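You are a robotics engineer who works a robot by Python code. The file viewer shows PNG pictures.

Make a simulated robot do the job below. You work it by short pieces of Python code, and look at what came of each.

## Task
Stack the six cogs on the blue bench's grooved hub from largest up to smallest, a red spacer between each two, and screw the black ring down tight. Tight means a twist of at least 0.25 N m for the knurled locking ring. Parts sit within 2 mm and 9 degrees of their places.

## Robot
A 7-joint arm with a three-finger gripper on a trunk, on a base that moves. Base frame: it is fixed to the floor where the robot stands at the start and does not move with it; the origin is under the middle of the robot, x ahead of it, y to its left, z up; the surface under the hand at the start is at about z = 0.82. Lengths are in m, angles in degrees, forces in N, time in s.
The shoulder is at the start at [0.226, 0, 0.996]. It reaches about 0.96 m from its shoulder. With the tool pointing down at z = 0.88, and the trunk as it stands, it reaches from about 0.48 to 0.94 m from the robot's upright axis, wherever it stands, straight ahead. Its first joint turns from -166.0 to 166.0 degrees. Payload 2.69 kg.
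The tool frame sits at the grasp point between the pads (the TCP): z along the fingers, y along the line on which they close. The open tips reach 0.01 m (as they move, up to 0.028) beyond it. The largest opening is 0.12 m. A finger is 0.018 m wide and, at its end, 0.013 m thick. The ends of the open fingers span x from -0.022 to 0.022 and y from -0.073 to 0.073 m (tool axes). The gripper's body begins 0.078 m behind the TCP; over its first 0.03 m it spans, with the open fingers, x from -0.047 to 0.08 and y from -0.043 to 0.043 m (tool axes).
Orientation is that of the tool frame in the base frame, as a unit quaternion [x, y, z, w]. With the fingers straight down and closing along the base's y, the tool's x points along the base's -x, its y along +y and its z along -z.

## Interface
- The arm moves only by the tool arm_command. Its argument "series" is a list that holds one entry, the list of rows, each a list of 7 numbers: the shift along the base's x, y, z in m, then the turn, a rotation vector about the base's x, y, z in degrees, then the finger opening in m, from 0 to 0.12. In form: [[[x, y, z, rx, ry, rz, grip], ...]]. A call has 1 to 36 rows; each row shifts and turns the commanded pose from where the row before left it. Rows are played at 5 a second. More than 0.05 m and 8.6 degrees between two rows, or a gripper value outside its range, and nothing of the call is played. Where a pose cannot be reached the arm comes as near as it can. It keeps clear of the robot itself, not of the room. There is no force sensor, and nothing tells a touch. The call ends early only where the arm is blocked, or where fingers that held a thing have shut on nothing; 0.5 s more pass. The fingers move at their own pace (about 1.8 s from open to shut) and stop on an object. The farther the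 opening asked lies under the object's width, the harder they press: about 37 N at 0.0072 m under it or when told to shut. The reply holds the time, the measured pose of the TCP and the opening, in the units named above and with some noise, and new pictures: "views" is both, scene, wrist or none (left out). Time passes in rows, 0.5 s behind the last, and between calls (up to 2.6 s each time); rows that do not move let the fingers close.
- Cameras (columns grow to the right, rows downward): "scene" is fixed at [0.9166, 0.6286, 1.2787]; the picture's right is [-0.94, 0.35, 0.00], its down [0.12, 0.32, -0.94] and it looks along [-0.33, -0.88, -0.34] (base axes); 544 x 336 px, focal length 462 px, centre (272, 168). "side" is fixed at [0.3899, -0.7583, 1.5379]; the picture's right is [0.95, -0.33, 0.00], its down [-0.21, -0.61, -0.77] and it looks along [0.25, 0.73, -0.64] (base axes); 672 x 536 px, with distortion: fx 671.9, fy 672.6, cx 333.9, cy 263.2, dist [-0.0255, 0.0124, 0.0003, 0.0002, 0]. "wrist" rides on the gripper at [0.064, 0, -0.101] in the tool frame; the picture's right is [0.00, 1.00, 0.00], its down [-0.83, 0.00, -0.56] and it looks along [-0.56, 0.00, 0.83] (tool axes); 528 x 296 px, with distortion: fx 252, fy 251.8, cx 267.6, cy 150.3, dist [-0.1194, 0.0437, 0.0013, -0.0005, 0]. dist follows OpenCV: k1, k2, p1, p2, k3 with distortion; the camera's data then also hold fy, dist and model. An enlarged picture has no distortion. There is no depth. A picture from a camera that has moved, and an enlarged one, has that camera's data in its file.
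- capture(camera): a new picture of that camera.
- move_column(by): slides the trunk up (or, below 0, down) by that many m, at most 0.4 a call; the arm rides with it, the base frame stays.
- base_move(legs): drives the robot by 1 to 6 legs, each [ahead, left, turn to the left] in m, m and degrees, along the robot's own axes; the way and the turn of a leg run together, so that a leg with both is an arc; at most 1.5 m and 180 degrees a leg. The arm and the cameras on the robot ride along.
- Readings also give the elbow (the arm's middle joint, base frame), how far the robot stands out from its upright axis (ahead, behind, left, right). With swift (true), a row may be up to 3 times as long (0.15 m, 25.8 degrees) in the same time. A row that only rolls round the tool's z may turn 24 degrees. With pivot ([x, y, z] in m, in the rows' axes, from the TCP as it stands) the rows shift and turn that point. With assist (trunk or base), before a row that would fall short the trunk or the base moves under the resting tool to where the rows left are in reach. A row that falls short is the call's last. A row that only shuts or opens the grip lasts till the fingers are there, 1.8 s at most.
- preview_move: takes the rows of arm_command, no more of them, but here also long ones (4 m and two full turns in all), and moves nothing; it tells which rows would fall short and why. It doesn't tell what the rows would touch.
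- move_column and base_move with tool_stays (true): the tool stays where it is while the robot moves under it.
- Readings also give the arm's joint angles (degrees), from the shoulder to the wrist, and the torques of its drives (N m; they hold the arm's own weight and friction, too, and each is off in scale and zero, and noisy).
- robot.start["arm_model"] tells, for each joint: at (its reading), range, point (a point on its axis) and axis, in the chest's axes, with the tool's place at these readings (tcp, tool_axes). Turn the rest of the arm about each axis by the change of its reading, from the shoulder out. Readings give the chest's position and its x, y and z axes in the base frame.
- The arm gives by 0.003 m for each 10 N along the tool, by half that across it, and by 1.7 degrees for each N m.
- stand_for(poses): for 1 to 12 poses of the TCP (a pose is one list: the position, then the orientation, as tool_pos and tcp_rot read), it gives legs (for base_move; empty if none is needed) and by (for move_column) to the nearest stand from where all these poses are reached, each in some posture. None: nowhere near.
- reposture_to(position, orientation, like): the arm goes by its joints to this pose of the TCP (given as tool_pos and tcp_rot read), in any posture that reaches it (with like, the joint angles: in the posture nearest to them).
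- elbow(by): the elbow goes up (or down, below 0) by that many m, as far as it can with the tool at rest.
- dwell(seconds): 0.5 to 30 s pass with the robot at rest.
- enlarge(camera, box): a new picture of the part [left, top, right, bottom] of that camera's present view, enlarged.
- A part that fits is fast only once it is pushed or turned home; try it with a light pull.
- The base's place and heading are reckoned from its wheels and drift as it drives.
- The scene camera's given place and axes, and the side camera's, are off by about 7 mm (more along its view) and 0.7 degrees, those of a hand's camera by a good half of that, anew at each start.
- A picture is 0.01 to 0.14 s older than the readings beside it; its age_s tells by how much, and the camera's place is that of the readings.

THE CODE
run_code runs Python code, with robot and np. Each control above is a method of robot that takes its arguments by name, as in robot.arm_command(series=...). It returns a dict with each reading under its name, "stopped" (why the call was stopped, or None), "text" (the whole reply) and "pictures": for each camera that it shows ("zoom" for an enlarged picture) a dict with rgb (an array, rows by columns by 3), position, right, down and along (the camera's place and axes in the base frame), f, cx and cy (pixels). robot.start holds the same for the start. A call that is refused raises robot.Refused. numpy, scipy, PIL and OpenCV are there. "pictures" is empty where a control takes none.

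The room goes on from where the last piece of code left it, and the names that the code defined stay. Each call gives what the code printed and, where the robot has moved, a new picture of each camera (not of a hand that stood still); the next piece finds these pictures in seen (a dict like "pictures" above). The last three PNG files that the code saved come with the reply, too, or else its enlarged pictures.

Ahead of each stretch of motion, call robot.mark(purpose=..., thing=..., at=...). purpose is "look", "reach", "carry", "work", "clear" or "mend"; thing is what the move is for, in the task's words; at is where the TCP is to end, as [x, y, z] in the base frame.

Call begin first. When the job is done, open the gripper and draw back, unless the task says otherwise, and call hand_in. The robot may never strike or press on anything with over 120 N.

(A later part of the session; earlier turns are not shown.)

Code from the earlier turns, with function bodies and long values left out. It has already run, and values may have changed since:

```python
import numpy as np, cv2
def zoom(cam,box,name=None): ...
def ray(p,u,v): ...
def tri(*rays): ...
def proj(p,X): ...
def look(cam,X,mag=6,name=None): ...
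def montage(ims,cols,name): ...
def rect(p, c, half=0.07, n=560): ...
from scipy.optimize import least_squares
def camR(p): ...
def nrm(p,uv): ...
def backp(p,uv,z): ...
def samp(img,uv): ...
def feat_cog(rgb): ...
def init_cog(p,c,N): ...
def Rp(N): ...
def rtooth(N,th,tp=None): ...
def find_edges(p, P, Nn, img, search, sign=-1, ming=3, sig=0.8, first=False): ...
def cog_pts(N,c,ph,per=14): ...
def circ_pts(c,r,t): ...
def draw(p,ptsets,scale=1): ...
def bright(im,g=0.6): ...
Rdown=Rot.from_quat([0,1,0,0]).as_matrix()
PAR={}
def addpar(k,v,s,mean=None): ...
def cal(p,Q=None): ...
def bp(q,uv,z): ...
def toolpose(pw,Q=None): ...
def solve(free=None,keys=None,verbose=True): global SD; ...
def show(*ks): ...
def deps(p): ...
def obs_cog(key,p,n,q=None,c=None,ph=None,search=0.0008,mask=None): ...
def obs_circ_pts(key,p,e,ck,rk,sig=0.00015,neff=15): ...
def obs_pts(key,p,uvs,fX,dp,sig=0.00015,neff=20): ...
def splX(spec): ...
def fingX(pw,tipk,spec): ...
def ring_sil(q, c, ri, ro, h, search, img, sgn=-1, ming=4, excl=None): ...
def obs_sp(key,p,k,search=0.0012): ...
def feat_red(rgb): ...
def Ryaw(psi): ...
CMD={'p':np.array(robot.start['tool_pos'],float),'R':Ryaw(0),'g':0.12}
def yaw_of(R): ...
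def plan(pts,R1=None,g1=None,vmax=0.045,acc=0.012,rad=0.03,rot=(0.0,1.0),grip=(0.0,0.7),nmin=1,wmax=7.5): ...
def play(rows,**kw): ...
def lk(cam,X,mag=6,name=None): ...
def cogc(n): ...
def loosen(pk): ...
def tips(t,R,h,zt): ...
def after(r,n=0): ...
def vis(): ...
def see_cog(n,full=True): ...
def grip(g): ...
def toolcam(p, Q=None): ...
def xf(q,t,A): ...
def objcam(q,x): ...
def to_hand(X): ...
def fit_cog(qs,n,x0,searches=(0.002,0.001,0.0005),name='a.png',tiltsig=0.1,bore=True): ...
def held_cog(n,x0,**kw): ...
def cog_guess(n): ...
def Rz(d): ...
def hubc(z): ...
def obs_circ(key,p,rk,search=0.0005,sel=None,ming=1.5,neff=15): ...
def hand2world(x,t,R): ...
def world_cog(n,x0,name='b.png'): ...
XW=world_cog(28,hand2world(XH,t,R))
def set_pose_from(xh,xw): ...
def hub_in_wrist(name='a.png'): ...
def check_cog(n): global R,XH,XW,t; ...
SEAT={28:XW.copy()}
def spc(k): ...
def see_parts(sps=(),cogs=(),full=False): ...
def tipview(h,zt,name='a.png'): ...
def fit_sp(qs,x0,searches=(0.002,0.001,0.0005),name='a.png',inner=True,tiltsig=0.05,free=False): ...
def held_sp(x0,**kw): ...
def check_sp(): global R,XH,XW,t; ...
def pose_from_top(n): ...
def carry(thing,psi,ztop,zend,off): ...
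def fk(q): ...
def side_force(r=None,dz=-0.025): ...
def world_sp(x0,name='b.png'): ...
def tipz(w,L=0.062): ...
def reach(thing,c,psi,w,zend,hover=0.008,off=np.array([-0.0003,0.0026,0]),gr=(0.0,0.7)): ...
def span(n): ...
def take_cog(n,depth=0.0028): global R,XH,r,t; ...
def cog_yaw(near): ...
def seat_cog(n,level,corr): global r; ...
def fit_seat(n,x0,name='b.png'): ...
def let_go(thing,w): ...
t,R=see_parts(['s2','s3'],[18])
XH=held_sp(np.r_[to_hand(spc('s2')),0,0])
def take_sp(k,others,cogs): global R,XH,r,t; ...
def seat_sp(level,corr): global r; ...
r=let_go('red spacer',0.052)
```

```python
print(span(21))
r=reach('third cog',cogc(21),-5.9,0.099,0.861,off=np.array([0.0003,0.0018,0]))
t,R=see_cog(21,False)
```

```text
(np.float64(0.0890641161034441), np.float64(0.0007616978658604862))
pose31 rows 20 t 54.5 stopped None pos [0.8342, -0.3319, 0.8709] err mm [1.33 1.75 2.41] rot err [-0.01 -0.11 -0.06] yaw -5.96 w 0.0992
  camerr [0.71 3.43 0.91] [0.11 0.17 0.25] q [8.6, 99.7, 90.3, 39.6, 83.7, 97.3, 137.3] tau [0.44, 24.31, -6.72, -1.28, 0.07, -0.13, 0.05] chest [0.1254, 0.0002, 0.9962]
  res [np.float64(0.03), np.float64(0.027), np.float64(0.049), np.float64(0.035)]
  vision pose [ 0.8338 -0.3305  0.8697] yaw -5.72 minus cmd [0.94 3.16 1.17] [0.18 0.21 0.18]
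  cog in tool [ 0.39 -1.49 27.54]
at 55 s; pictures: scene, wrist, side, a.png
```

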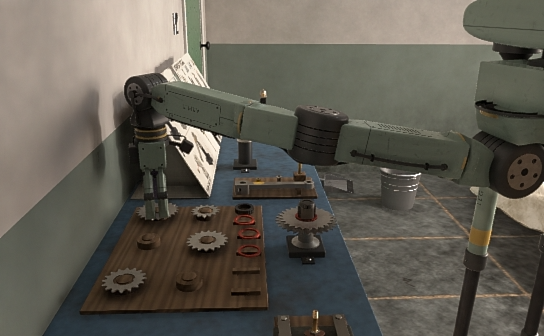

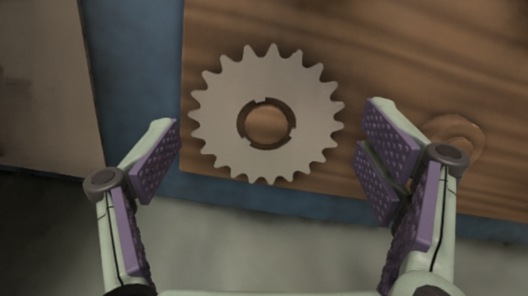

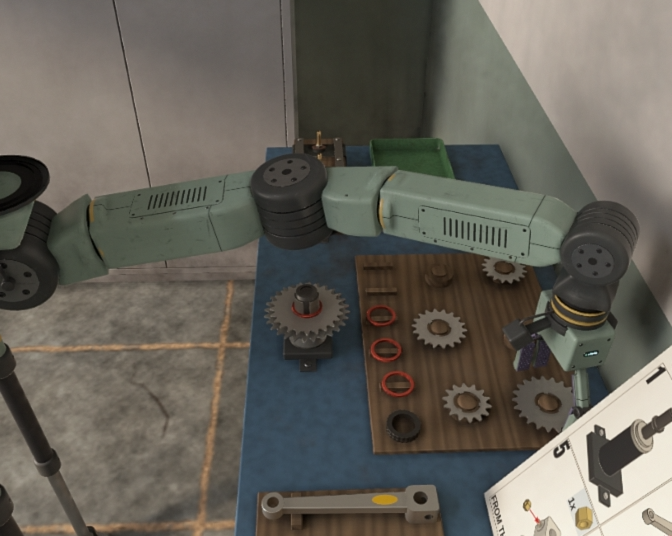

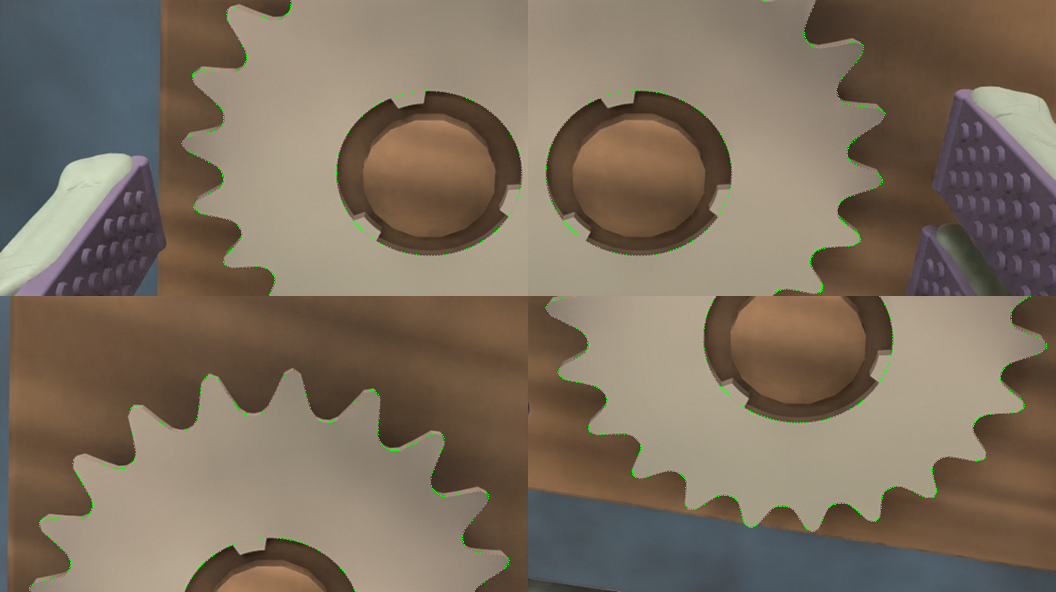

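```python
take_cog(21,0.0032)
```

```text
pose32 rows 4 t 55.5 stopped None pos [0.8338, -0.3347, 0.8604] err mm [1.57 1.12 1.44] rot err [ 0.11 -0.12 -0.06] yaw -5.96 w 0.0992
  camerr [0.78 2.18 0.24] [0.19 0.16 0.28] q [8.6, 98.9, 90.6, 40.1, 83.9, 96.6, 136.9] tau [-0.46, 24.95, -6.86, -0.73, 0.05, -0.09, 0.07] chest [0.1254, 0.0002, 0.9962]
  res [np.float64(0.022), np.float64(0.025), np.float64(0.05), np.float64(0.032)]
  vision pose [ 0.8331 -0.3332  0.8598] yaw -5.72 minus cmd [0.9  2.66 0.88] [0.2  0.22 0.18]
  cog in tool [ 0.01  1.26 17.72]
  tips below top at contact 3.4889656859575235
pose33 rows 1 t 56.7 stopped None pos [0.8338, -0.3345, 0.8606] err mm [1.57 1.32 1.64] rot err [ 0.11 -0.12 -0.06] yaw -5.96 w 0.0867
  camerr [0.8  2.3  0.45] [0.26 0.15 0.27] q [8.7, 98.9, 90.6, 39.9, 84.0, 96.6, 137.0] tau [0.5, 23.59, -6.3, -0.98, -0.03, 0.17, 0.07] chest [0.1253, 0.0002, 0.9963]
  cog21 fit: centre mm [  0.13  -0.08 -18.01] tilt [-0.24 -0.26] phase -167.03 res 0.022 n 600
  marker z 0.02264202399228719
at 57 s; pictures: scene, wrist, side, a.png, c.png
```

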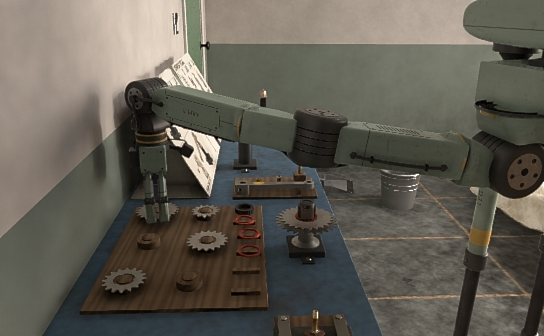

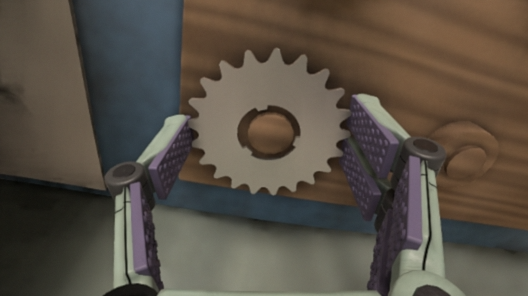

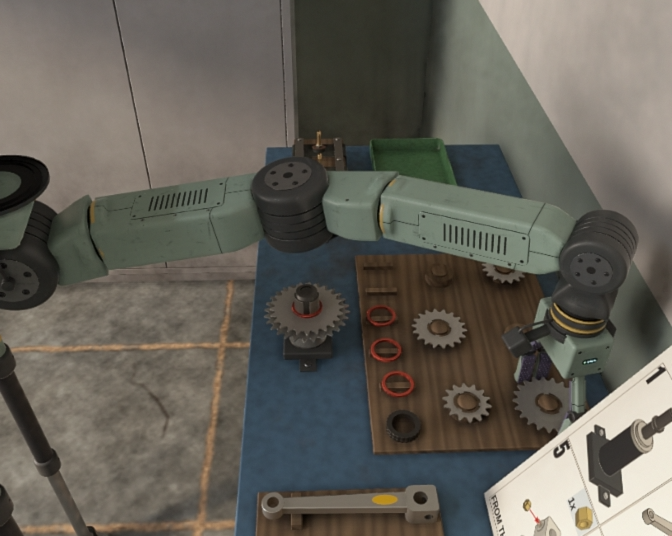

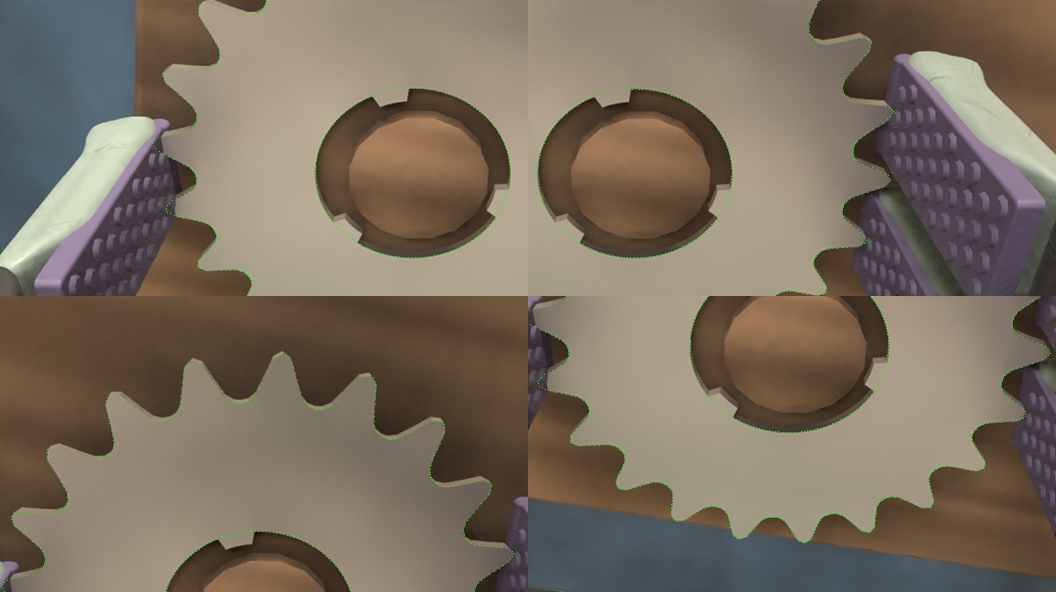

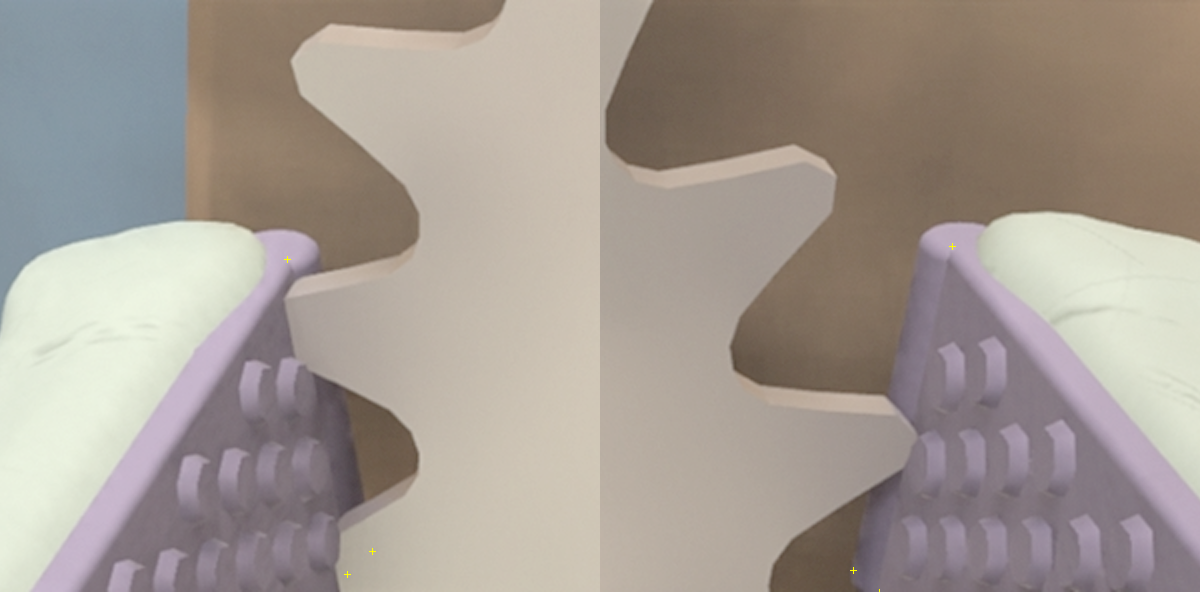

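```python
r=carry('third cog',cog_yaw(55)-0.15,PAR['recess'][1]+0.006,0.893,np.array([0.0006,0.0014,0]))
ph=check_cog(21); hub_in_wrist()
```

```text
pose34 rows 21 t 61.3 stopped None pos [0.5785, -0.1086, 0.9446] err mm [ 1.29 -0.02  0.95] rot err [ 0.    0.   -0.24] yaw 59.59 w 0.0867
  camerr [ 1.54  0.47 -0.33] [-0.15  0.06  0.22] q [-49.9, 110.9, 70.5, 121.8, 62.0, 94.4, 43.5] tau [-0.43, 12.39, -9.09, -3.94, 0.05, -0.13, -0.01] chest [0.1255, 0.0002, 0.9958]
  cog21 fit: centre mm [  0.16  -0.09 -18.08] tilt [-0.28 -0.25] phase -167.06 res 0.035 n 579
  cog21 fit: centre mm [ 577.81 -107.43  925.59] tilt [-0.09 -0.24] phase -107.06 res 0.051 n 549
  cog - hub [-0.14 -0.32] top above collar 45.44 phase err -0.01
  vision pose [ 0.5777 -0.1075  0.9437] yaw 60.01 minus cmd [0.49 1.1  0.02] [-0.16  0.11  0.18]
  hub seen by wrist minus model [-0.03 -0.09  0.  ] r 8.92 81
at 61 s; pictures: scene, wrist, side, b.png, a.png
```

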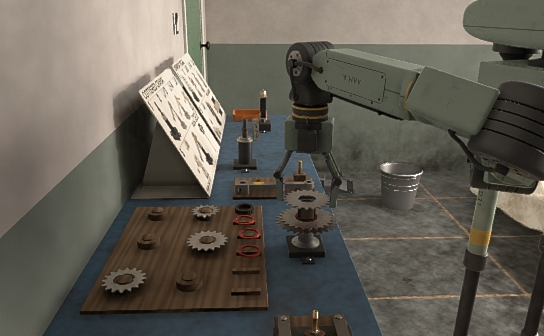

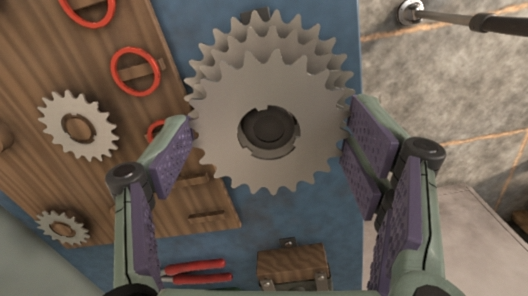

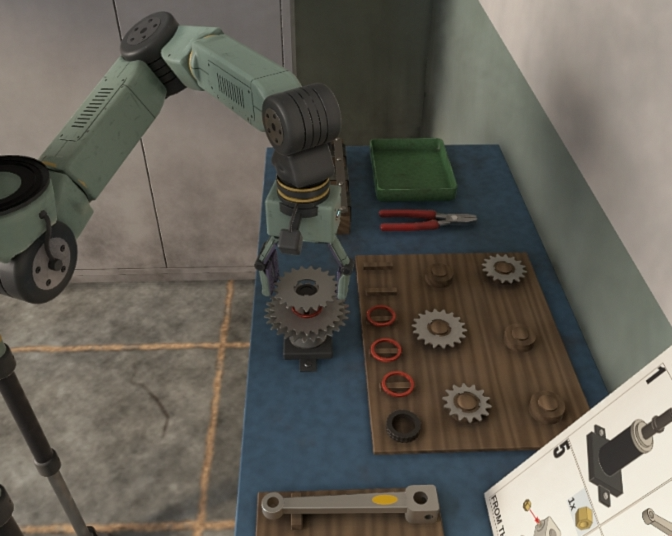

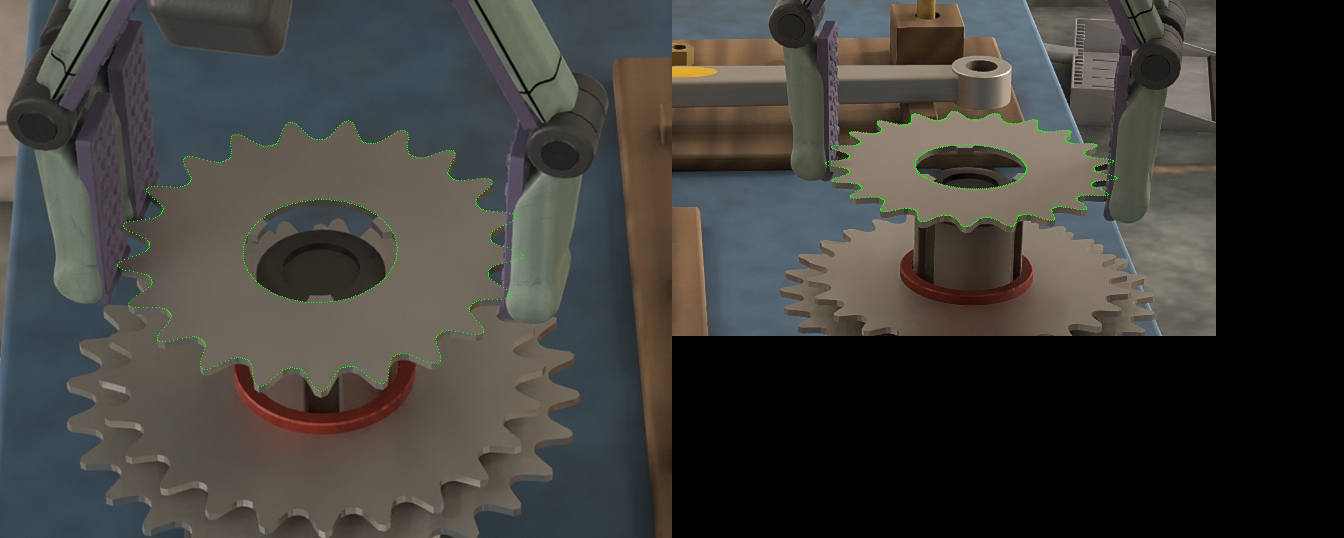

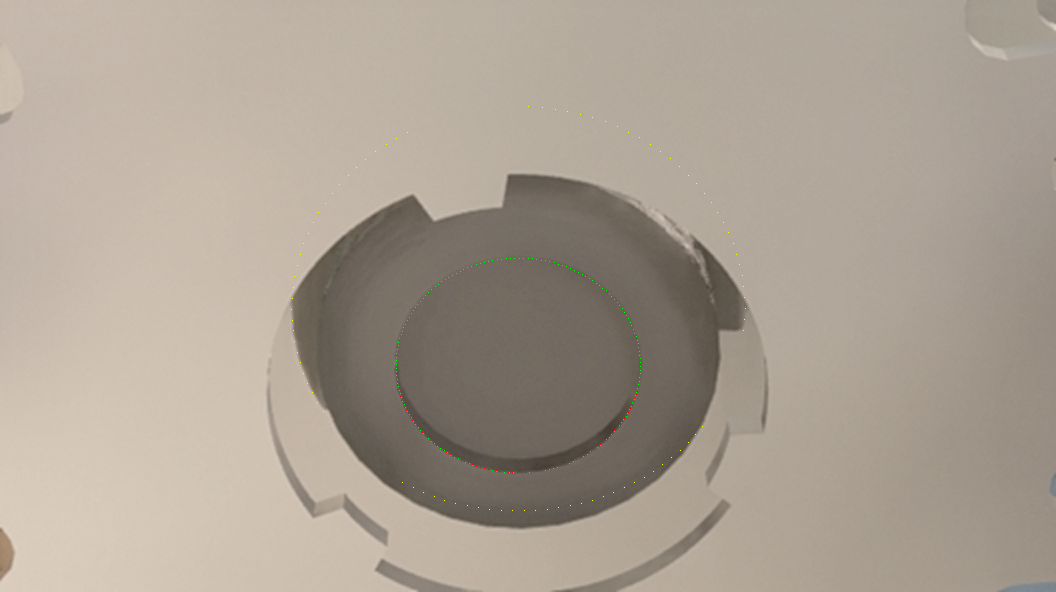

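```python
def seat_cog(n,level,corr):
    global r,XH
    h0=XH.copy(); dz=0.911-XW[2]; c=np.r_[corr,0]; ph=XW[5]
    r=play(plan([CMD['p']+c+[0,0,-0.002],CMD['p']+c+[0,0,dz]],acc=0.003,vmax=0.004))
    XH=held_cog(n,XH,name=None); x=fit_seat(n,np.r_[hubc(0.9113),0,0,ph]); print('  side force',side_force())
    assert x[2]<0.9128 and abs(XH[2]-h0[2])<0.0006 and np.abs(x[3:5]).max()<0.025
    dz=PAR['collar'][1]+level-0.0003-x[2]
    r=play(plan([CMD['p']+np.r_[-side_force()*0.0001,dz]],acc=0.004,vmax=0.008))
    SEAT[n]=x=fit_seat(n,np.r_[hubc(PAR['collar'][1]+level),0,0,ph]); print('  side force',side_force())
    assert x[2]-PAR['collar'][1]-level<0.0012
seat_cog(21,0.013,[0.0001,0.0001])
r=let_go('third cog',0.098); SEAT[21]=fit_seat(21,SEAT[21])
```

```text
pose35 rows 5 t 62.5 stopped None pos [0.5776, -0.1087, 0.9302] err mm [ 0.29 -0.22  1.14] rot err [ 0.    0.   -0.24] yaw 59.59 w 0.0867
  camerr [0.35 1.13 0.12] [-0.18  0.09  0.26] q [-49.9, 110.0, 72.2, 123.0, 63.6, 93.2, 43.1] tau [0.0, 12.23, -9.49, -4.17, 0.02, -0.14, 0.01] chest [0.1254, 0.0002, 0.9958]
  cog21 fit: centre mm [  0.12  -0.09 -18.05] tilt [-0.21 -0.68] phase -167.04 res 0.039 n 568
  cog21 - hub [ 0.15 -0.09] top above collar 30.75 tilt [ 0.3  -0.35] phase err 0.04 res 0.051 n 381
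  side force [ 0.2151 -0.4441]
pose36 rows 5 t 63.8 stopped None pos [0.5777, -0.1085, 0.9137] err mm [ 0.41 -0.07  2.69] rot err [-0.06  0.1   0.07] yaw 59.90 w 0.0867
  camerr [0.7  0.68 0.07] [-0.19  0.07  0.26] q [-49.8, 109.0, 74.1, 124.3, 65.5, 91.8, 42.6] tau [0.49, 12.74, -9.53, -3.66, 0.05, -0.11, 0.03] chest [0.1254, 0.0002, 0.9958]
  cog21 - hub [ 0.24 -0.08] top above collar 13.04 tilt [-1.45  0.25] phase err -0.00 res 0.148 n 250
  side force [ 0.2312 -0.5254]
pose37 rows 1 t 64.6 stopped None pos [0.5777, -0.1086, 0.9136] err mm [ 0.41 -0.17  2.59] rot err [ 0.    0.   -0.09] yaw 59.75 w 0.098
  camerr [0.6  0.56 0.06] [-0.19  0.08  0.24] q [-49.8, 109.0, 74.1, 124.3, 65.5, 91.8, 42.6] tau [-0.05, 12.67, -9.06, -3.79, -0.03, -0.04, 0.0] chest [0.1254, 0.0002, 0.9958]
  cog21 - hub [ 0.22 -0.12] top above collar 13.03 tilt [-0.03  0.03] phase err 0.50 res 0.065 n 320
at 65 s; pictures: scene, wrist, side, b.png
```

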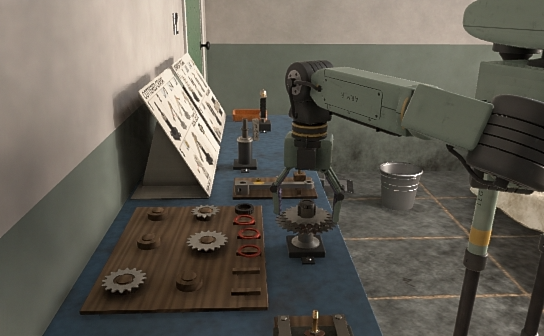

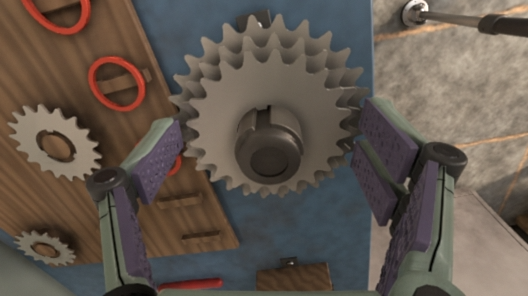

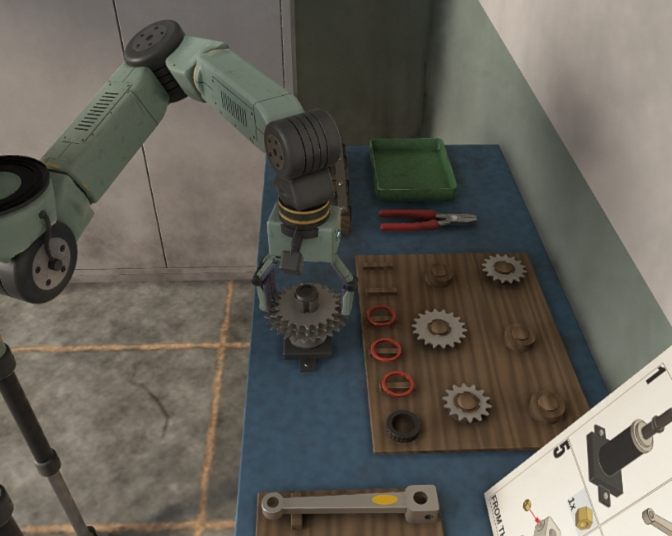

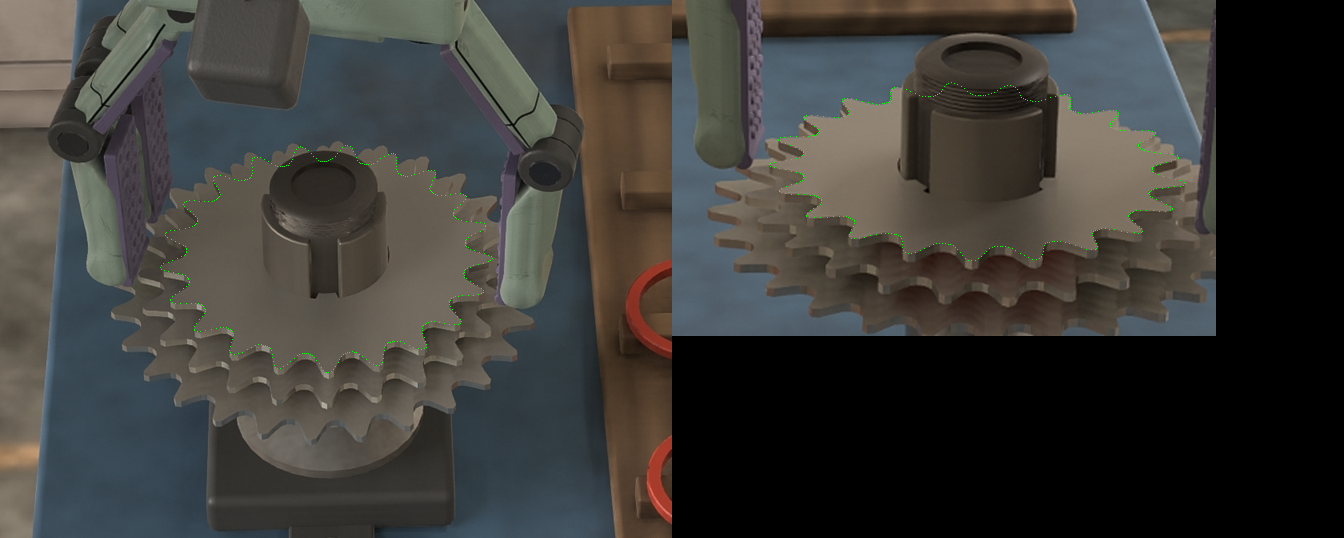

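```python
r=reach('red spacer',spc('s3'),15,0.052,0.861,gr=(0.2,0.8),off=np.array([0.0008,0.0014,0]))
t,R=see_parts(['s3','s4'],[18]);print('spacer in hand',to_hand(spc('s3'))*1000)
assert np.hypot(*to_hand(spc('s3'))[:2])<0.003
take_sp('s3',['s4'],[18])
r=carry('red spacer',50,0.9185,0.898,np.array([0.0008,0.0016,-0.0003]))
check_sp(); hub_in_wrist()
```

```text
pose38 rows 17 t 68.3 stopped None pos [0.6926, -0.1073, 0.8737] err mm [1.31 0.93 0.66] rot err [0.11 0.01 0.06] yaw 15.06 w 0.0516
  camerr [ 0.57  1.58 -0.06] [0.08 0.23 0.23] q [-40.6, 98.5, 79.7, 105.6, 79.0, 97.6, 98.5] tau [0.09, 15.97, -10.7, -1.88, 0.08, -0.07, 0.08] chest [0.1254, 0.0002, 0.9958]
iters 1 {"('s3', 'wrist', 38)": 0.7, "('s4', 'wrist', 38)": 0.7, "(18, 'wrist', 38)": 0.3}
  vision pose [ 0.6913 -0.107   0.8728] yaw 15.21 minus cmd [ 0.04  1.27 -0.22] [0.07 0.13 0.21]
spacer in hand [  0.8274  -0.1383 -35.0134]
pose39 rows 3 t 69.3 stopped None pos [0.694, -0.1086, 0.8624] err mm [ 1.8  -0.08  0.58] rot err [0.11 0.01 0.06] yaw 15.06 w 0.0516
  camerr [ 0.05  1.06 -0.56] [0.04 0.23 0.2 ] q [-40.6, 97.7, 80.8, 105.9, 80.1, 96.7, 98.4] tau [-0.82, 16.26, -10.95, -1.12, 0.06, -0.08, 0.02] chest [0.1254, 0.0002, 0.9958]
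iters 1 {"('s3', 'wrist', 39)": 0.7, "('s4', 'wrist', 39)": 0.7, "(18, 'wrist', 39)": 0.3}
  vision pose [ 0.6925 -0.1073  0.861 ] yaw 15.20 minus cmd [ 0.26  1.23 -0.78] [0.08 0.13 0.2 ]
  spacer in hand [ -0.1998   0.4983 -23.2485]
pose40 rows 1 t 70.4 stopped None pos [0.6941, -0.1086, 0.8624] err mm [ 1.9  -0.08  0.58] rot err [0.11 0.01 0.06] yaw 15.06 w 0.041
  camerr [ 0.16  1.16 -0.55] [0.03 0.22 0.21] q [-40.6, 97.7, 80.8, 105.9, 80.1, 96.7, 98.4] tau [-0.06, 16.65, -10.88, -1.33, 0.03, -0.02, 0.01] chest [0.1254, 0.0002, 0.9958]
  spacer fit: centre mm [ -0.35   0.66 -23.18] tilt [-0.    0.13] bias [0.04] res 0.049 n 205
pose41 rows 14 t 73.5 stopped None pos [0.5798, -0.1076, 0.9424] err mm [1.91 1.26 0.42] rot err [ 0.1   0.05 -0.1 ] yaw 49.90 w 0.041
  camerr [ 0.07  1.34 -0.25] [-0.09  0.13  0.16] q [-49.1, 109.1, 69.9, 121.8, 63.1, 96.0, 52.6] tau [-0.21, 12.45, -8.96, -3.91, 0.07, -0.13, -0.04] chest [0.1254, 0.0002, 0.996]
  spacer fit: centre mm [ -0.53   0.61 -23.12] tilt [ 0.56 -0.73] bias [-0.07] res 0.026 n 69
  spacer fit: centre mm [ 577.59 -107.46  918.64] tilt [-0.09  0.3 ] bias [0.05 0.1 ] res 0.077 n 304
  spacer - hub [-0.36 -0.36] top above collar 38.49
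  vision pose [ 0.5784 -0.1074  0.9418] yaw 50.16 minus cmd [ 0.56  1.45 -0.21] [-0.09  0.13  0.16]
  hub seen by wrist minus model [-0.02 -0.04  0.  ] r 8.87 80
at 74 s; pictures: scene, wrist, side, b.png, a.png
```

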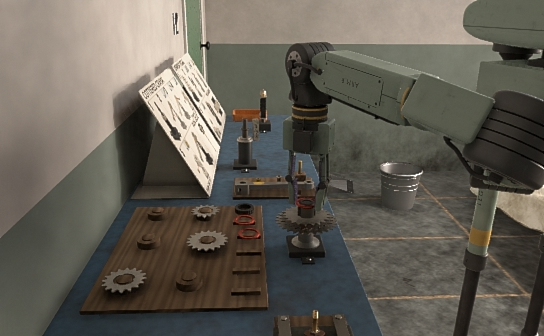

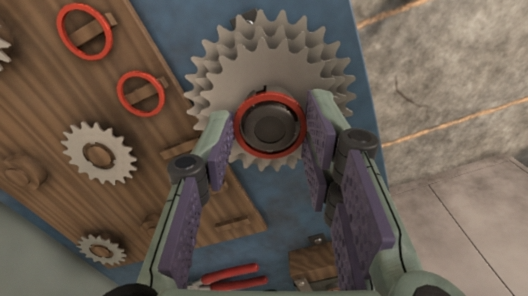

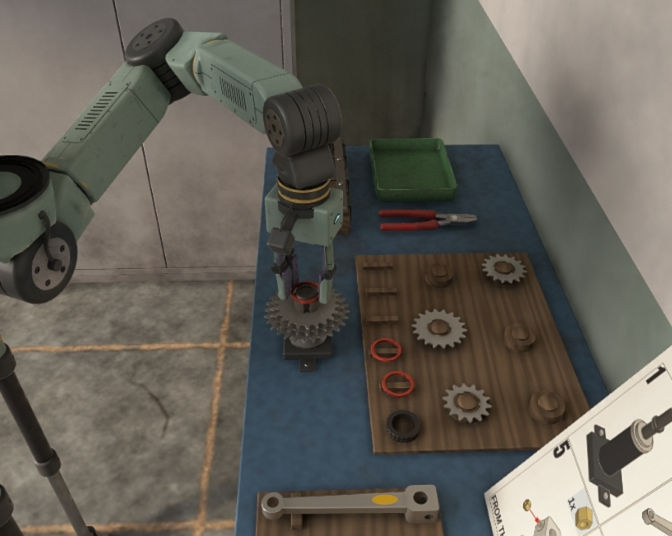

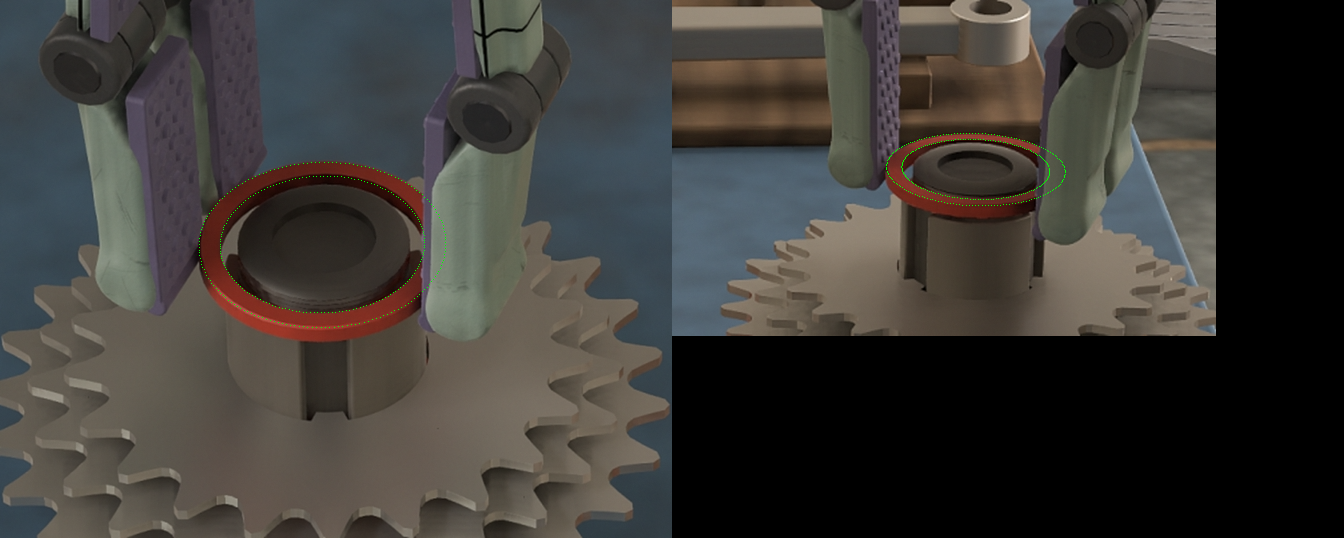

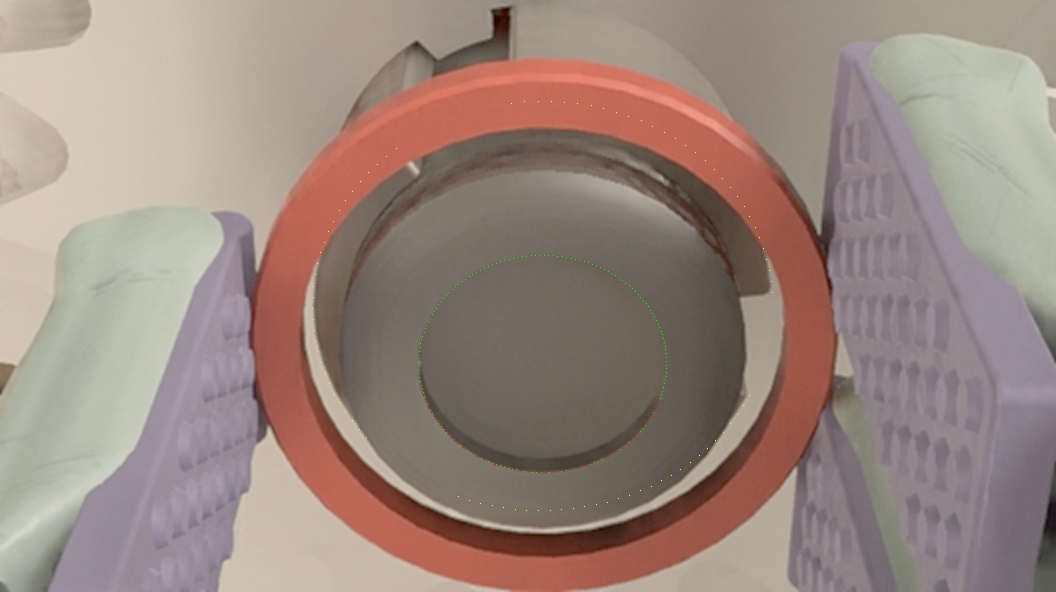

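```python
seat_sp(0.013,[0.00035,0.00015])
r=let_go('red spacer',0.052)
SEAT['s3']=x=world_sp(np.r_[hubc(PAR['collar'][1]+0.0163),0,0,0])
assert abs(x[2]-PAR['collar'][1]-0.0163)<0.0005
print(span(18))
r=reach('fourth cog',cogc(18),23.9,0.087,0.863,off=np.array([0.0005,0.0018,0]))
t,R=see_cog(18,False)
```

```text
pose42 rows 4 t 74.6 stopped None pos [0.5788, -0.1065, 0.9351] err mm [0.56 2.21 0.27] rot err [ 0.   0.  -0.1] yaw 49.90 w 0.041
  camerr [-0.23  0.61 -1.33] [-0.16  0.08  0.23] q [-49.2, 108.6, 70.7, 122.4, 64.0, 95.4, 52.5] tau [-0.16, 12.85, -9.21, -3.6, 0.1, -0.08, -0.01] chest [0.1254, 0.0002, 0.996]
  spacer fit: centre mm [ -0.59   0.63 -23.08] tilt [ 0.12 -0.32] bias [-0.12] res 0.023 n 97
  spacer fit: centre mm [ 577.97 -107.31  911.14] tilt [-0.25  0.25] bias [0.06 0.08] res 0.057 n 215
  spacer - hub [ 0.02 -0.2 ] top above collar 30.99
  vision pose [ 0.5789 -0.1072  0.9342] yaw 50.23 minus cmd [ 0.62  1.52 -0.61] [-0.16  0.08  0.23]
  side force [ 0.4658 -0.1423]
pose43 rows 4 t 75.7 stopped None pos [0.5799, -0.1086, 0.9227] err mm [ 1.69 -0.    1.48] rot err [ 0.   0.  -0.1] yaw 49.90 w 0.041
  camerr [ 1.35 -0.39  0.86] [-0.19  0.09  0.15] q [-49.2, 107.8, 72.2, 123.3, 65.4, 94.3, 52.2] tau [-1.47, 11.97, -7.25, -3.43, 0.22, 0.35, 0.08] chest [0.1252, 0.0001, 0.9962]
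  spacer fit: centre mm [ -0.43   0.68 -23.26] tilt [-0.02 -1.13] bias [-0.08] res 0.031 n 68
  spacer fit: centre mm [ 578.2  -107.21  898.5 ] tilt [0.54 0.42] bias [0.11 0.12] res 0.052 n 187
  spacer - hub [ 0.25 -0.11] top above collar 18.35
  vision pose [ 0.579  -0.1072  0.9218] yaw 50.15 minus cmd [0.82 1.36 0.54] [-0.19  0.09  0.15]
  side force [0.6535 1.8433]
pose44 rows 1 t 76.5 stopped None pos [0.5788, -0.1082, 0.9219] err mm [0.59 0.4  0.68] rot err [-0.1  -0.05 -0.1 ] yaw 49.90 w 0.0526
  camerr [1.13 0.06 0.76] [-0.24  0.02  0.07] q [-49.2, 107.7, 72.2, 123.4, 65.5, 94.3, 52.2] tau [-0.04, 12.18, -8.09, -2.94, -0.12, 0.05, 0.03] chest [0.1252, 0.0002, 0.996]
  spacer fit: centre mm [ 577.6  -107.1   896.39] tilt [-0.81  0.08] bias [0.02 0.09] res 0.051 n 229
  spacer - hub [-0.36 -0.  ] top above collar 16.24
(np.float64(0.07713806966606904), np.float64(0.0011991577349275521))
pose45 rows 13 t 79.4 stopped None pos [0.76, -0.1624, 0.8728] err mm [0.91 2.26 0.96] rot err [ 0.18 -0.31  0.11] yaw 24.01 w 0.0868
  camerr [-0.61  3.41 -1.7 ] [0.05 0.08 0.23] q [-27.5, 100.4, 84.5, 87.5, 80.0, 96.0, 95.1] tau [0.26, 19.01, -10.65, -1.96, 0.02, -0.05, 0.05] chest [0.1254, 0.0002, 0.996]
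  res [np.float64(0.02), np.float64(0.024), np.float64(0.036), np.float64(0.025)]
  vision pose [ 0.7595 -0.1618  0.8715] yaw 24.08 minus cmd [ 0.37  2.86 -0.3 ] [0.13 0.07 0.18]
  cog in tool [ 0.3  -1.1  29.42]
at 79 s; pictures: scene, wrist, side, b.png, a.png
```

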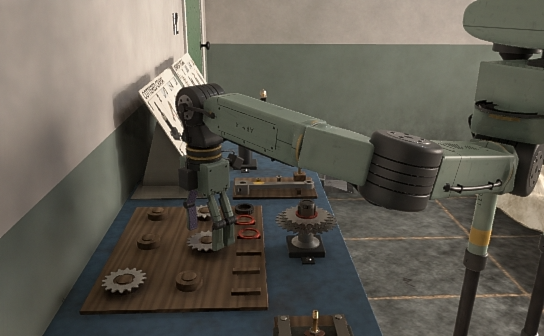

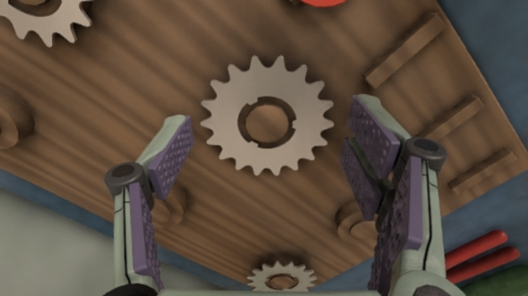

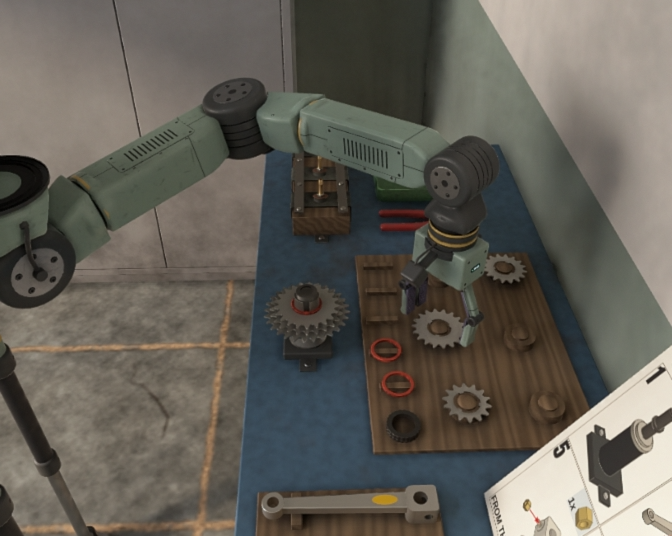

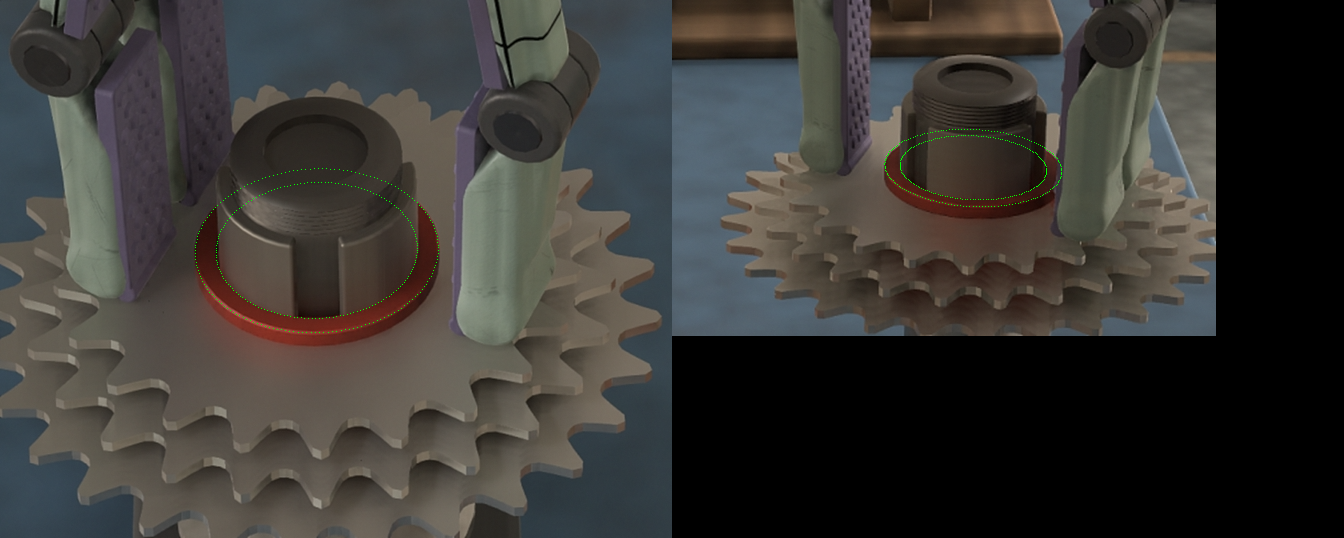

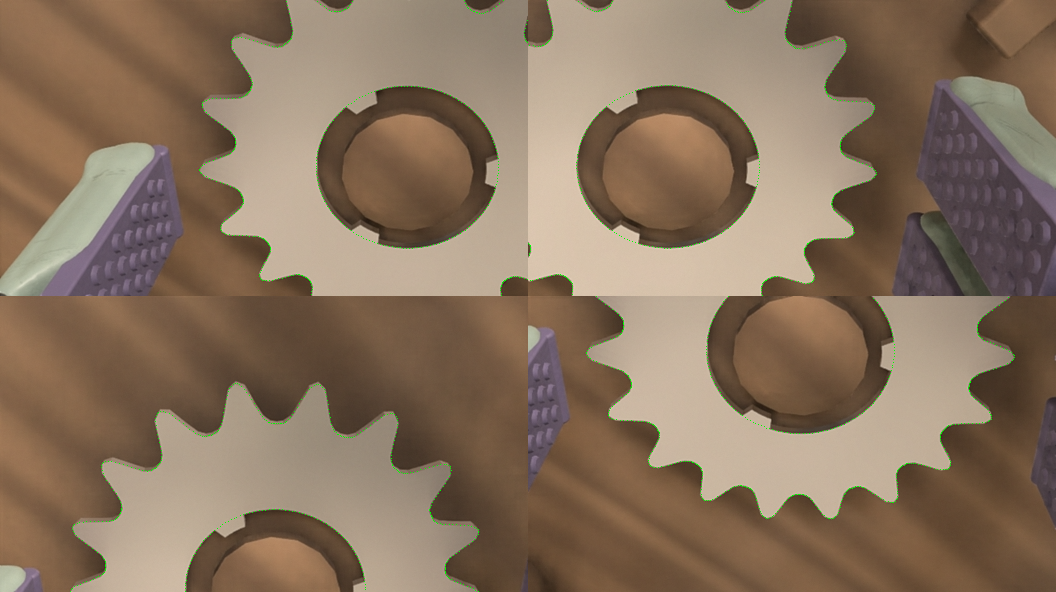

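```python
take_cog(18,0.0035)
assert 0.073<r['gripper_width']<0.078 and np.abs(XH[3:5]).max()<0.025
r=carry('fourth cog',cog_yaw(45)-0.15,PAR['recess'][1]+0.006,0.8987,np.array([0.0005,0.0014,0]))
ph=check_cog(18); hub_in_wrist()
```

```text
pose46 rows 4 t 80.5 stopped None pos [0.7592, -0.1661, 0.8623] err mm [-0.54  0.76 -0.48] rot err [ 0.16 -0.2   0.11] yaw 24.01 w 0.0868
  camerr [ 0.43  1.14 -0.5 ] [0.04 0.03 0.19] q [-27.2, 99.7, 85.2, 87.6, 80.6, 95.2, 94.8] tau [-0.27, 18.87, -11.0, -1.34, 0.12, -0.08, 0.01] chest [0.1254, 0.0002, 0.996]
  res [np.float64(0.024), np.float64(0.023), np.float64(0.036), np.float64(0.026)]
  vision pose [ 0.7599 -0.1652  0.8618] yaw 24.05 minus cmd [ 0.18  1.66 -1.02] [0.09 0.08 0.15]
  cog in tool [-0.67  2.23 19.65]
  tips below top at contact 4.220360885289359
pose47 rows 1 t 81.6 stopped None pos [0.7595, -0.1658, 0.8645] err mm [-0.24  1.06  1.72] rot err [ 0.05 -0.22  0.11] yaw 24.01 w 0.0759
  camerr [ 0.41  2.4  -0.25] [0.05 0.09 0.23] q [-27.2, 99.8, 85.1, 87.7, 80.6, 95.2, 94.8] tau [0.12, 18.38, -9.74, -1.42, -0.12, 0.04, 0.01] chest [0.1253, 0.0002, 0.9961]
  cog18 fit: centre mm [  0.49   0.56 -20.81] tilt [ 0.01 -0.02] phase -149.93 res 0.020 n 623
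  marker z 0.024935976062256223
pose48 rows 14 t 84.9 stopped None pos [0.5789, -0.1092, 0.9458] err mm [ 1.43  0.04 -0.65] rot err [-0.08  0.21  0.09] yaw 42.82 w 0.0759
  camerr [ 0.12  1.26 -0.92] [-0.36  0.24  0.39] q [-48.5, 107.5, 68.7, 121.5, 63.6, 97.8, 58.9] tau [-0.26, 12.61, -9.48, -3.97, 0.08, -0.14, 0.01] chest [0.1254, 0.0002, 0.996]
  cog18 fit: centre mm [  0.54   0.56 -20.91] tilt [-0.04 -0.07] phase -149.96 res 0.031 n 609
  cog18 fit: centre mm [ 577.69 -107.3   924.99] tilt [-0.27  0.25] phase -106.92 res 0.045 n 437
  cog - hub [-0.26 -0.19] top above collar 44.84 phase err 0.13
  vision pose [ 0.5778 -0.108   0.9459] yaw 43.06 minus cmd [ 0.32  1.28 -0.54] [-0.31  0.31  0.33]
  hub seen by wrist minus model [-0.13 -0.11  0.  ] r 8.92 81
at 85 s; pictures: scene, wrist, side, c.png, b.png, a.png
```

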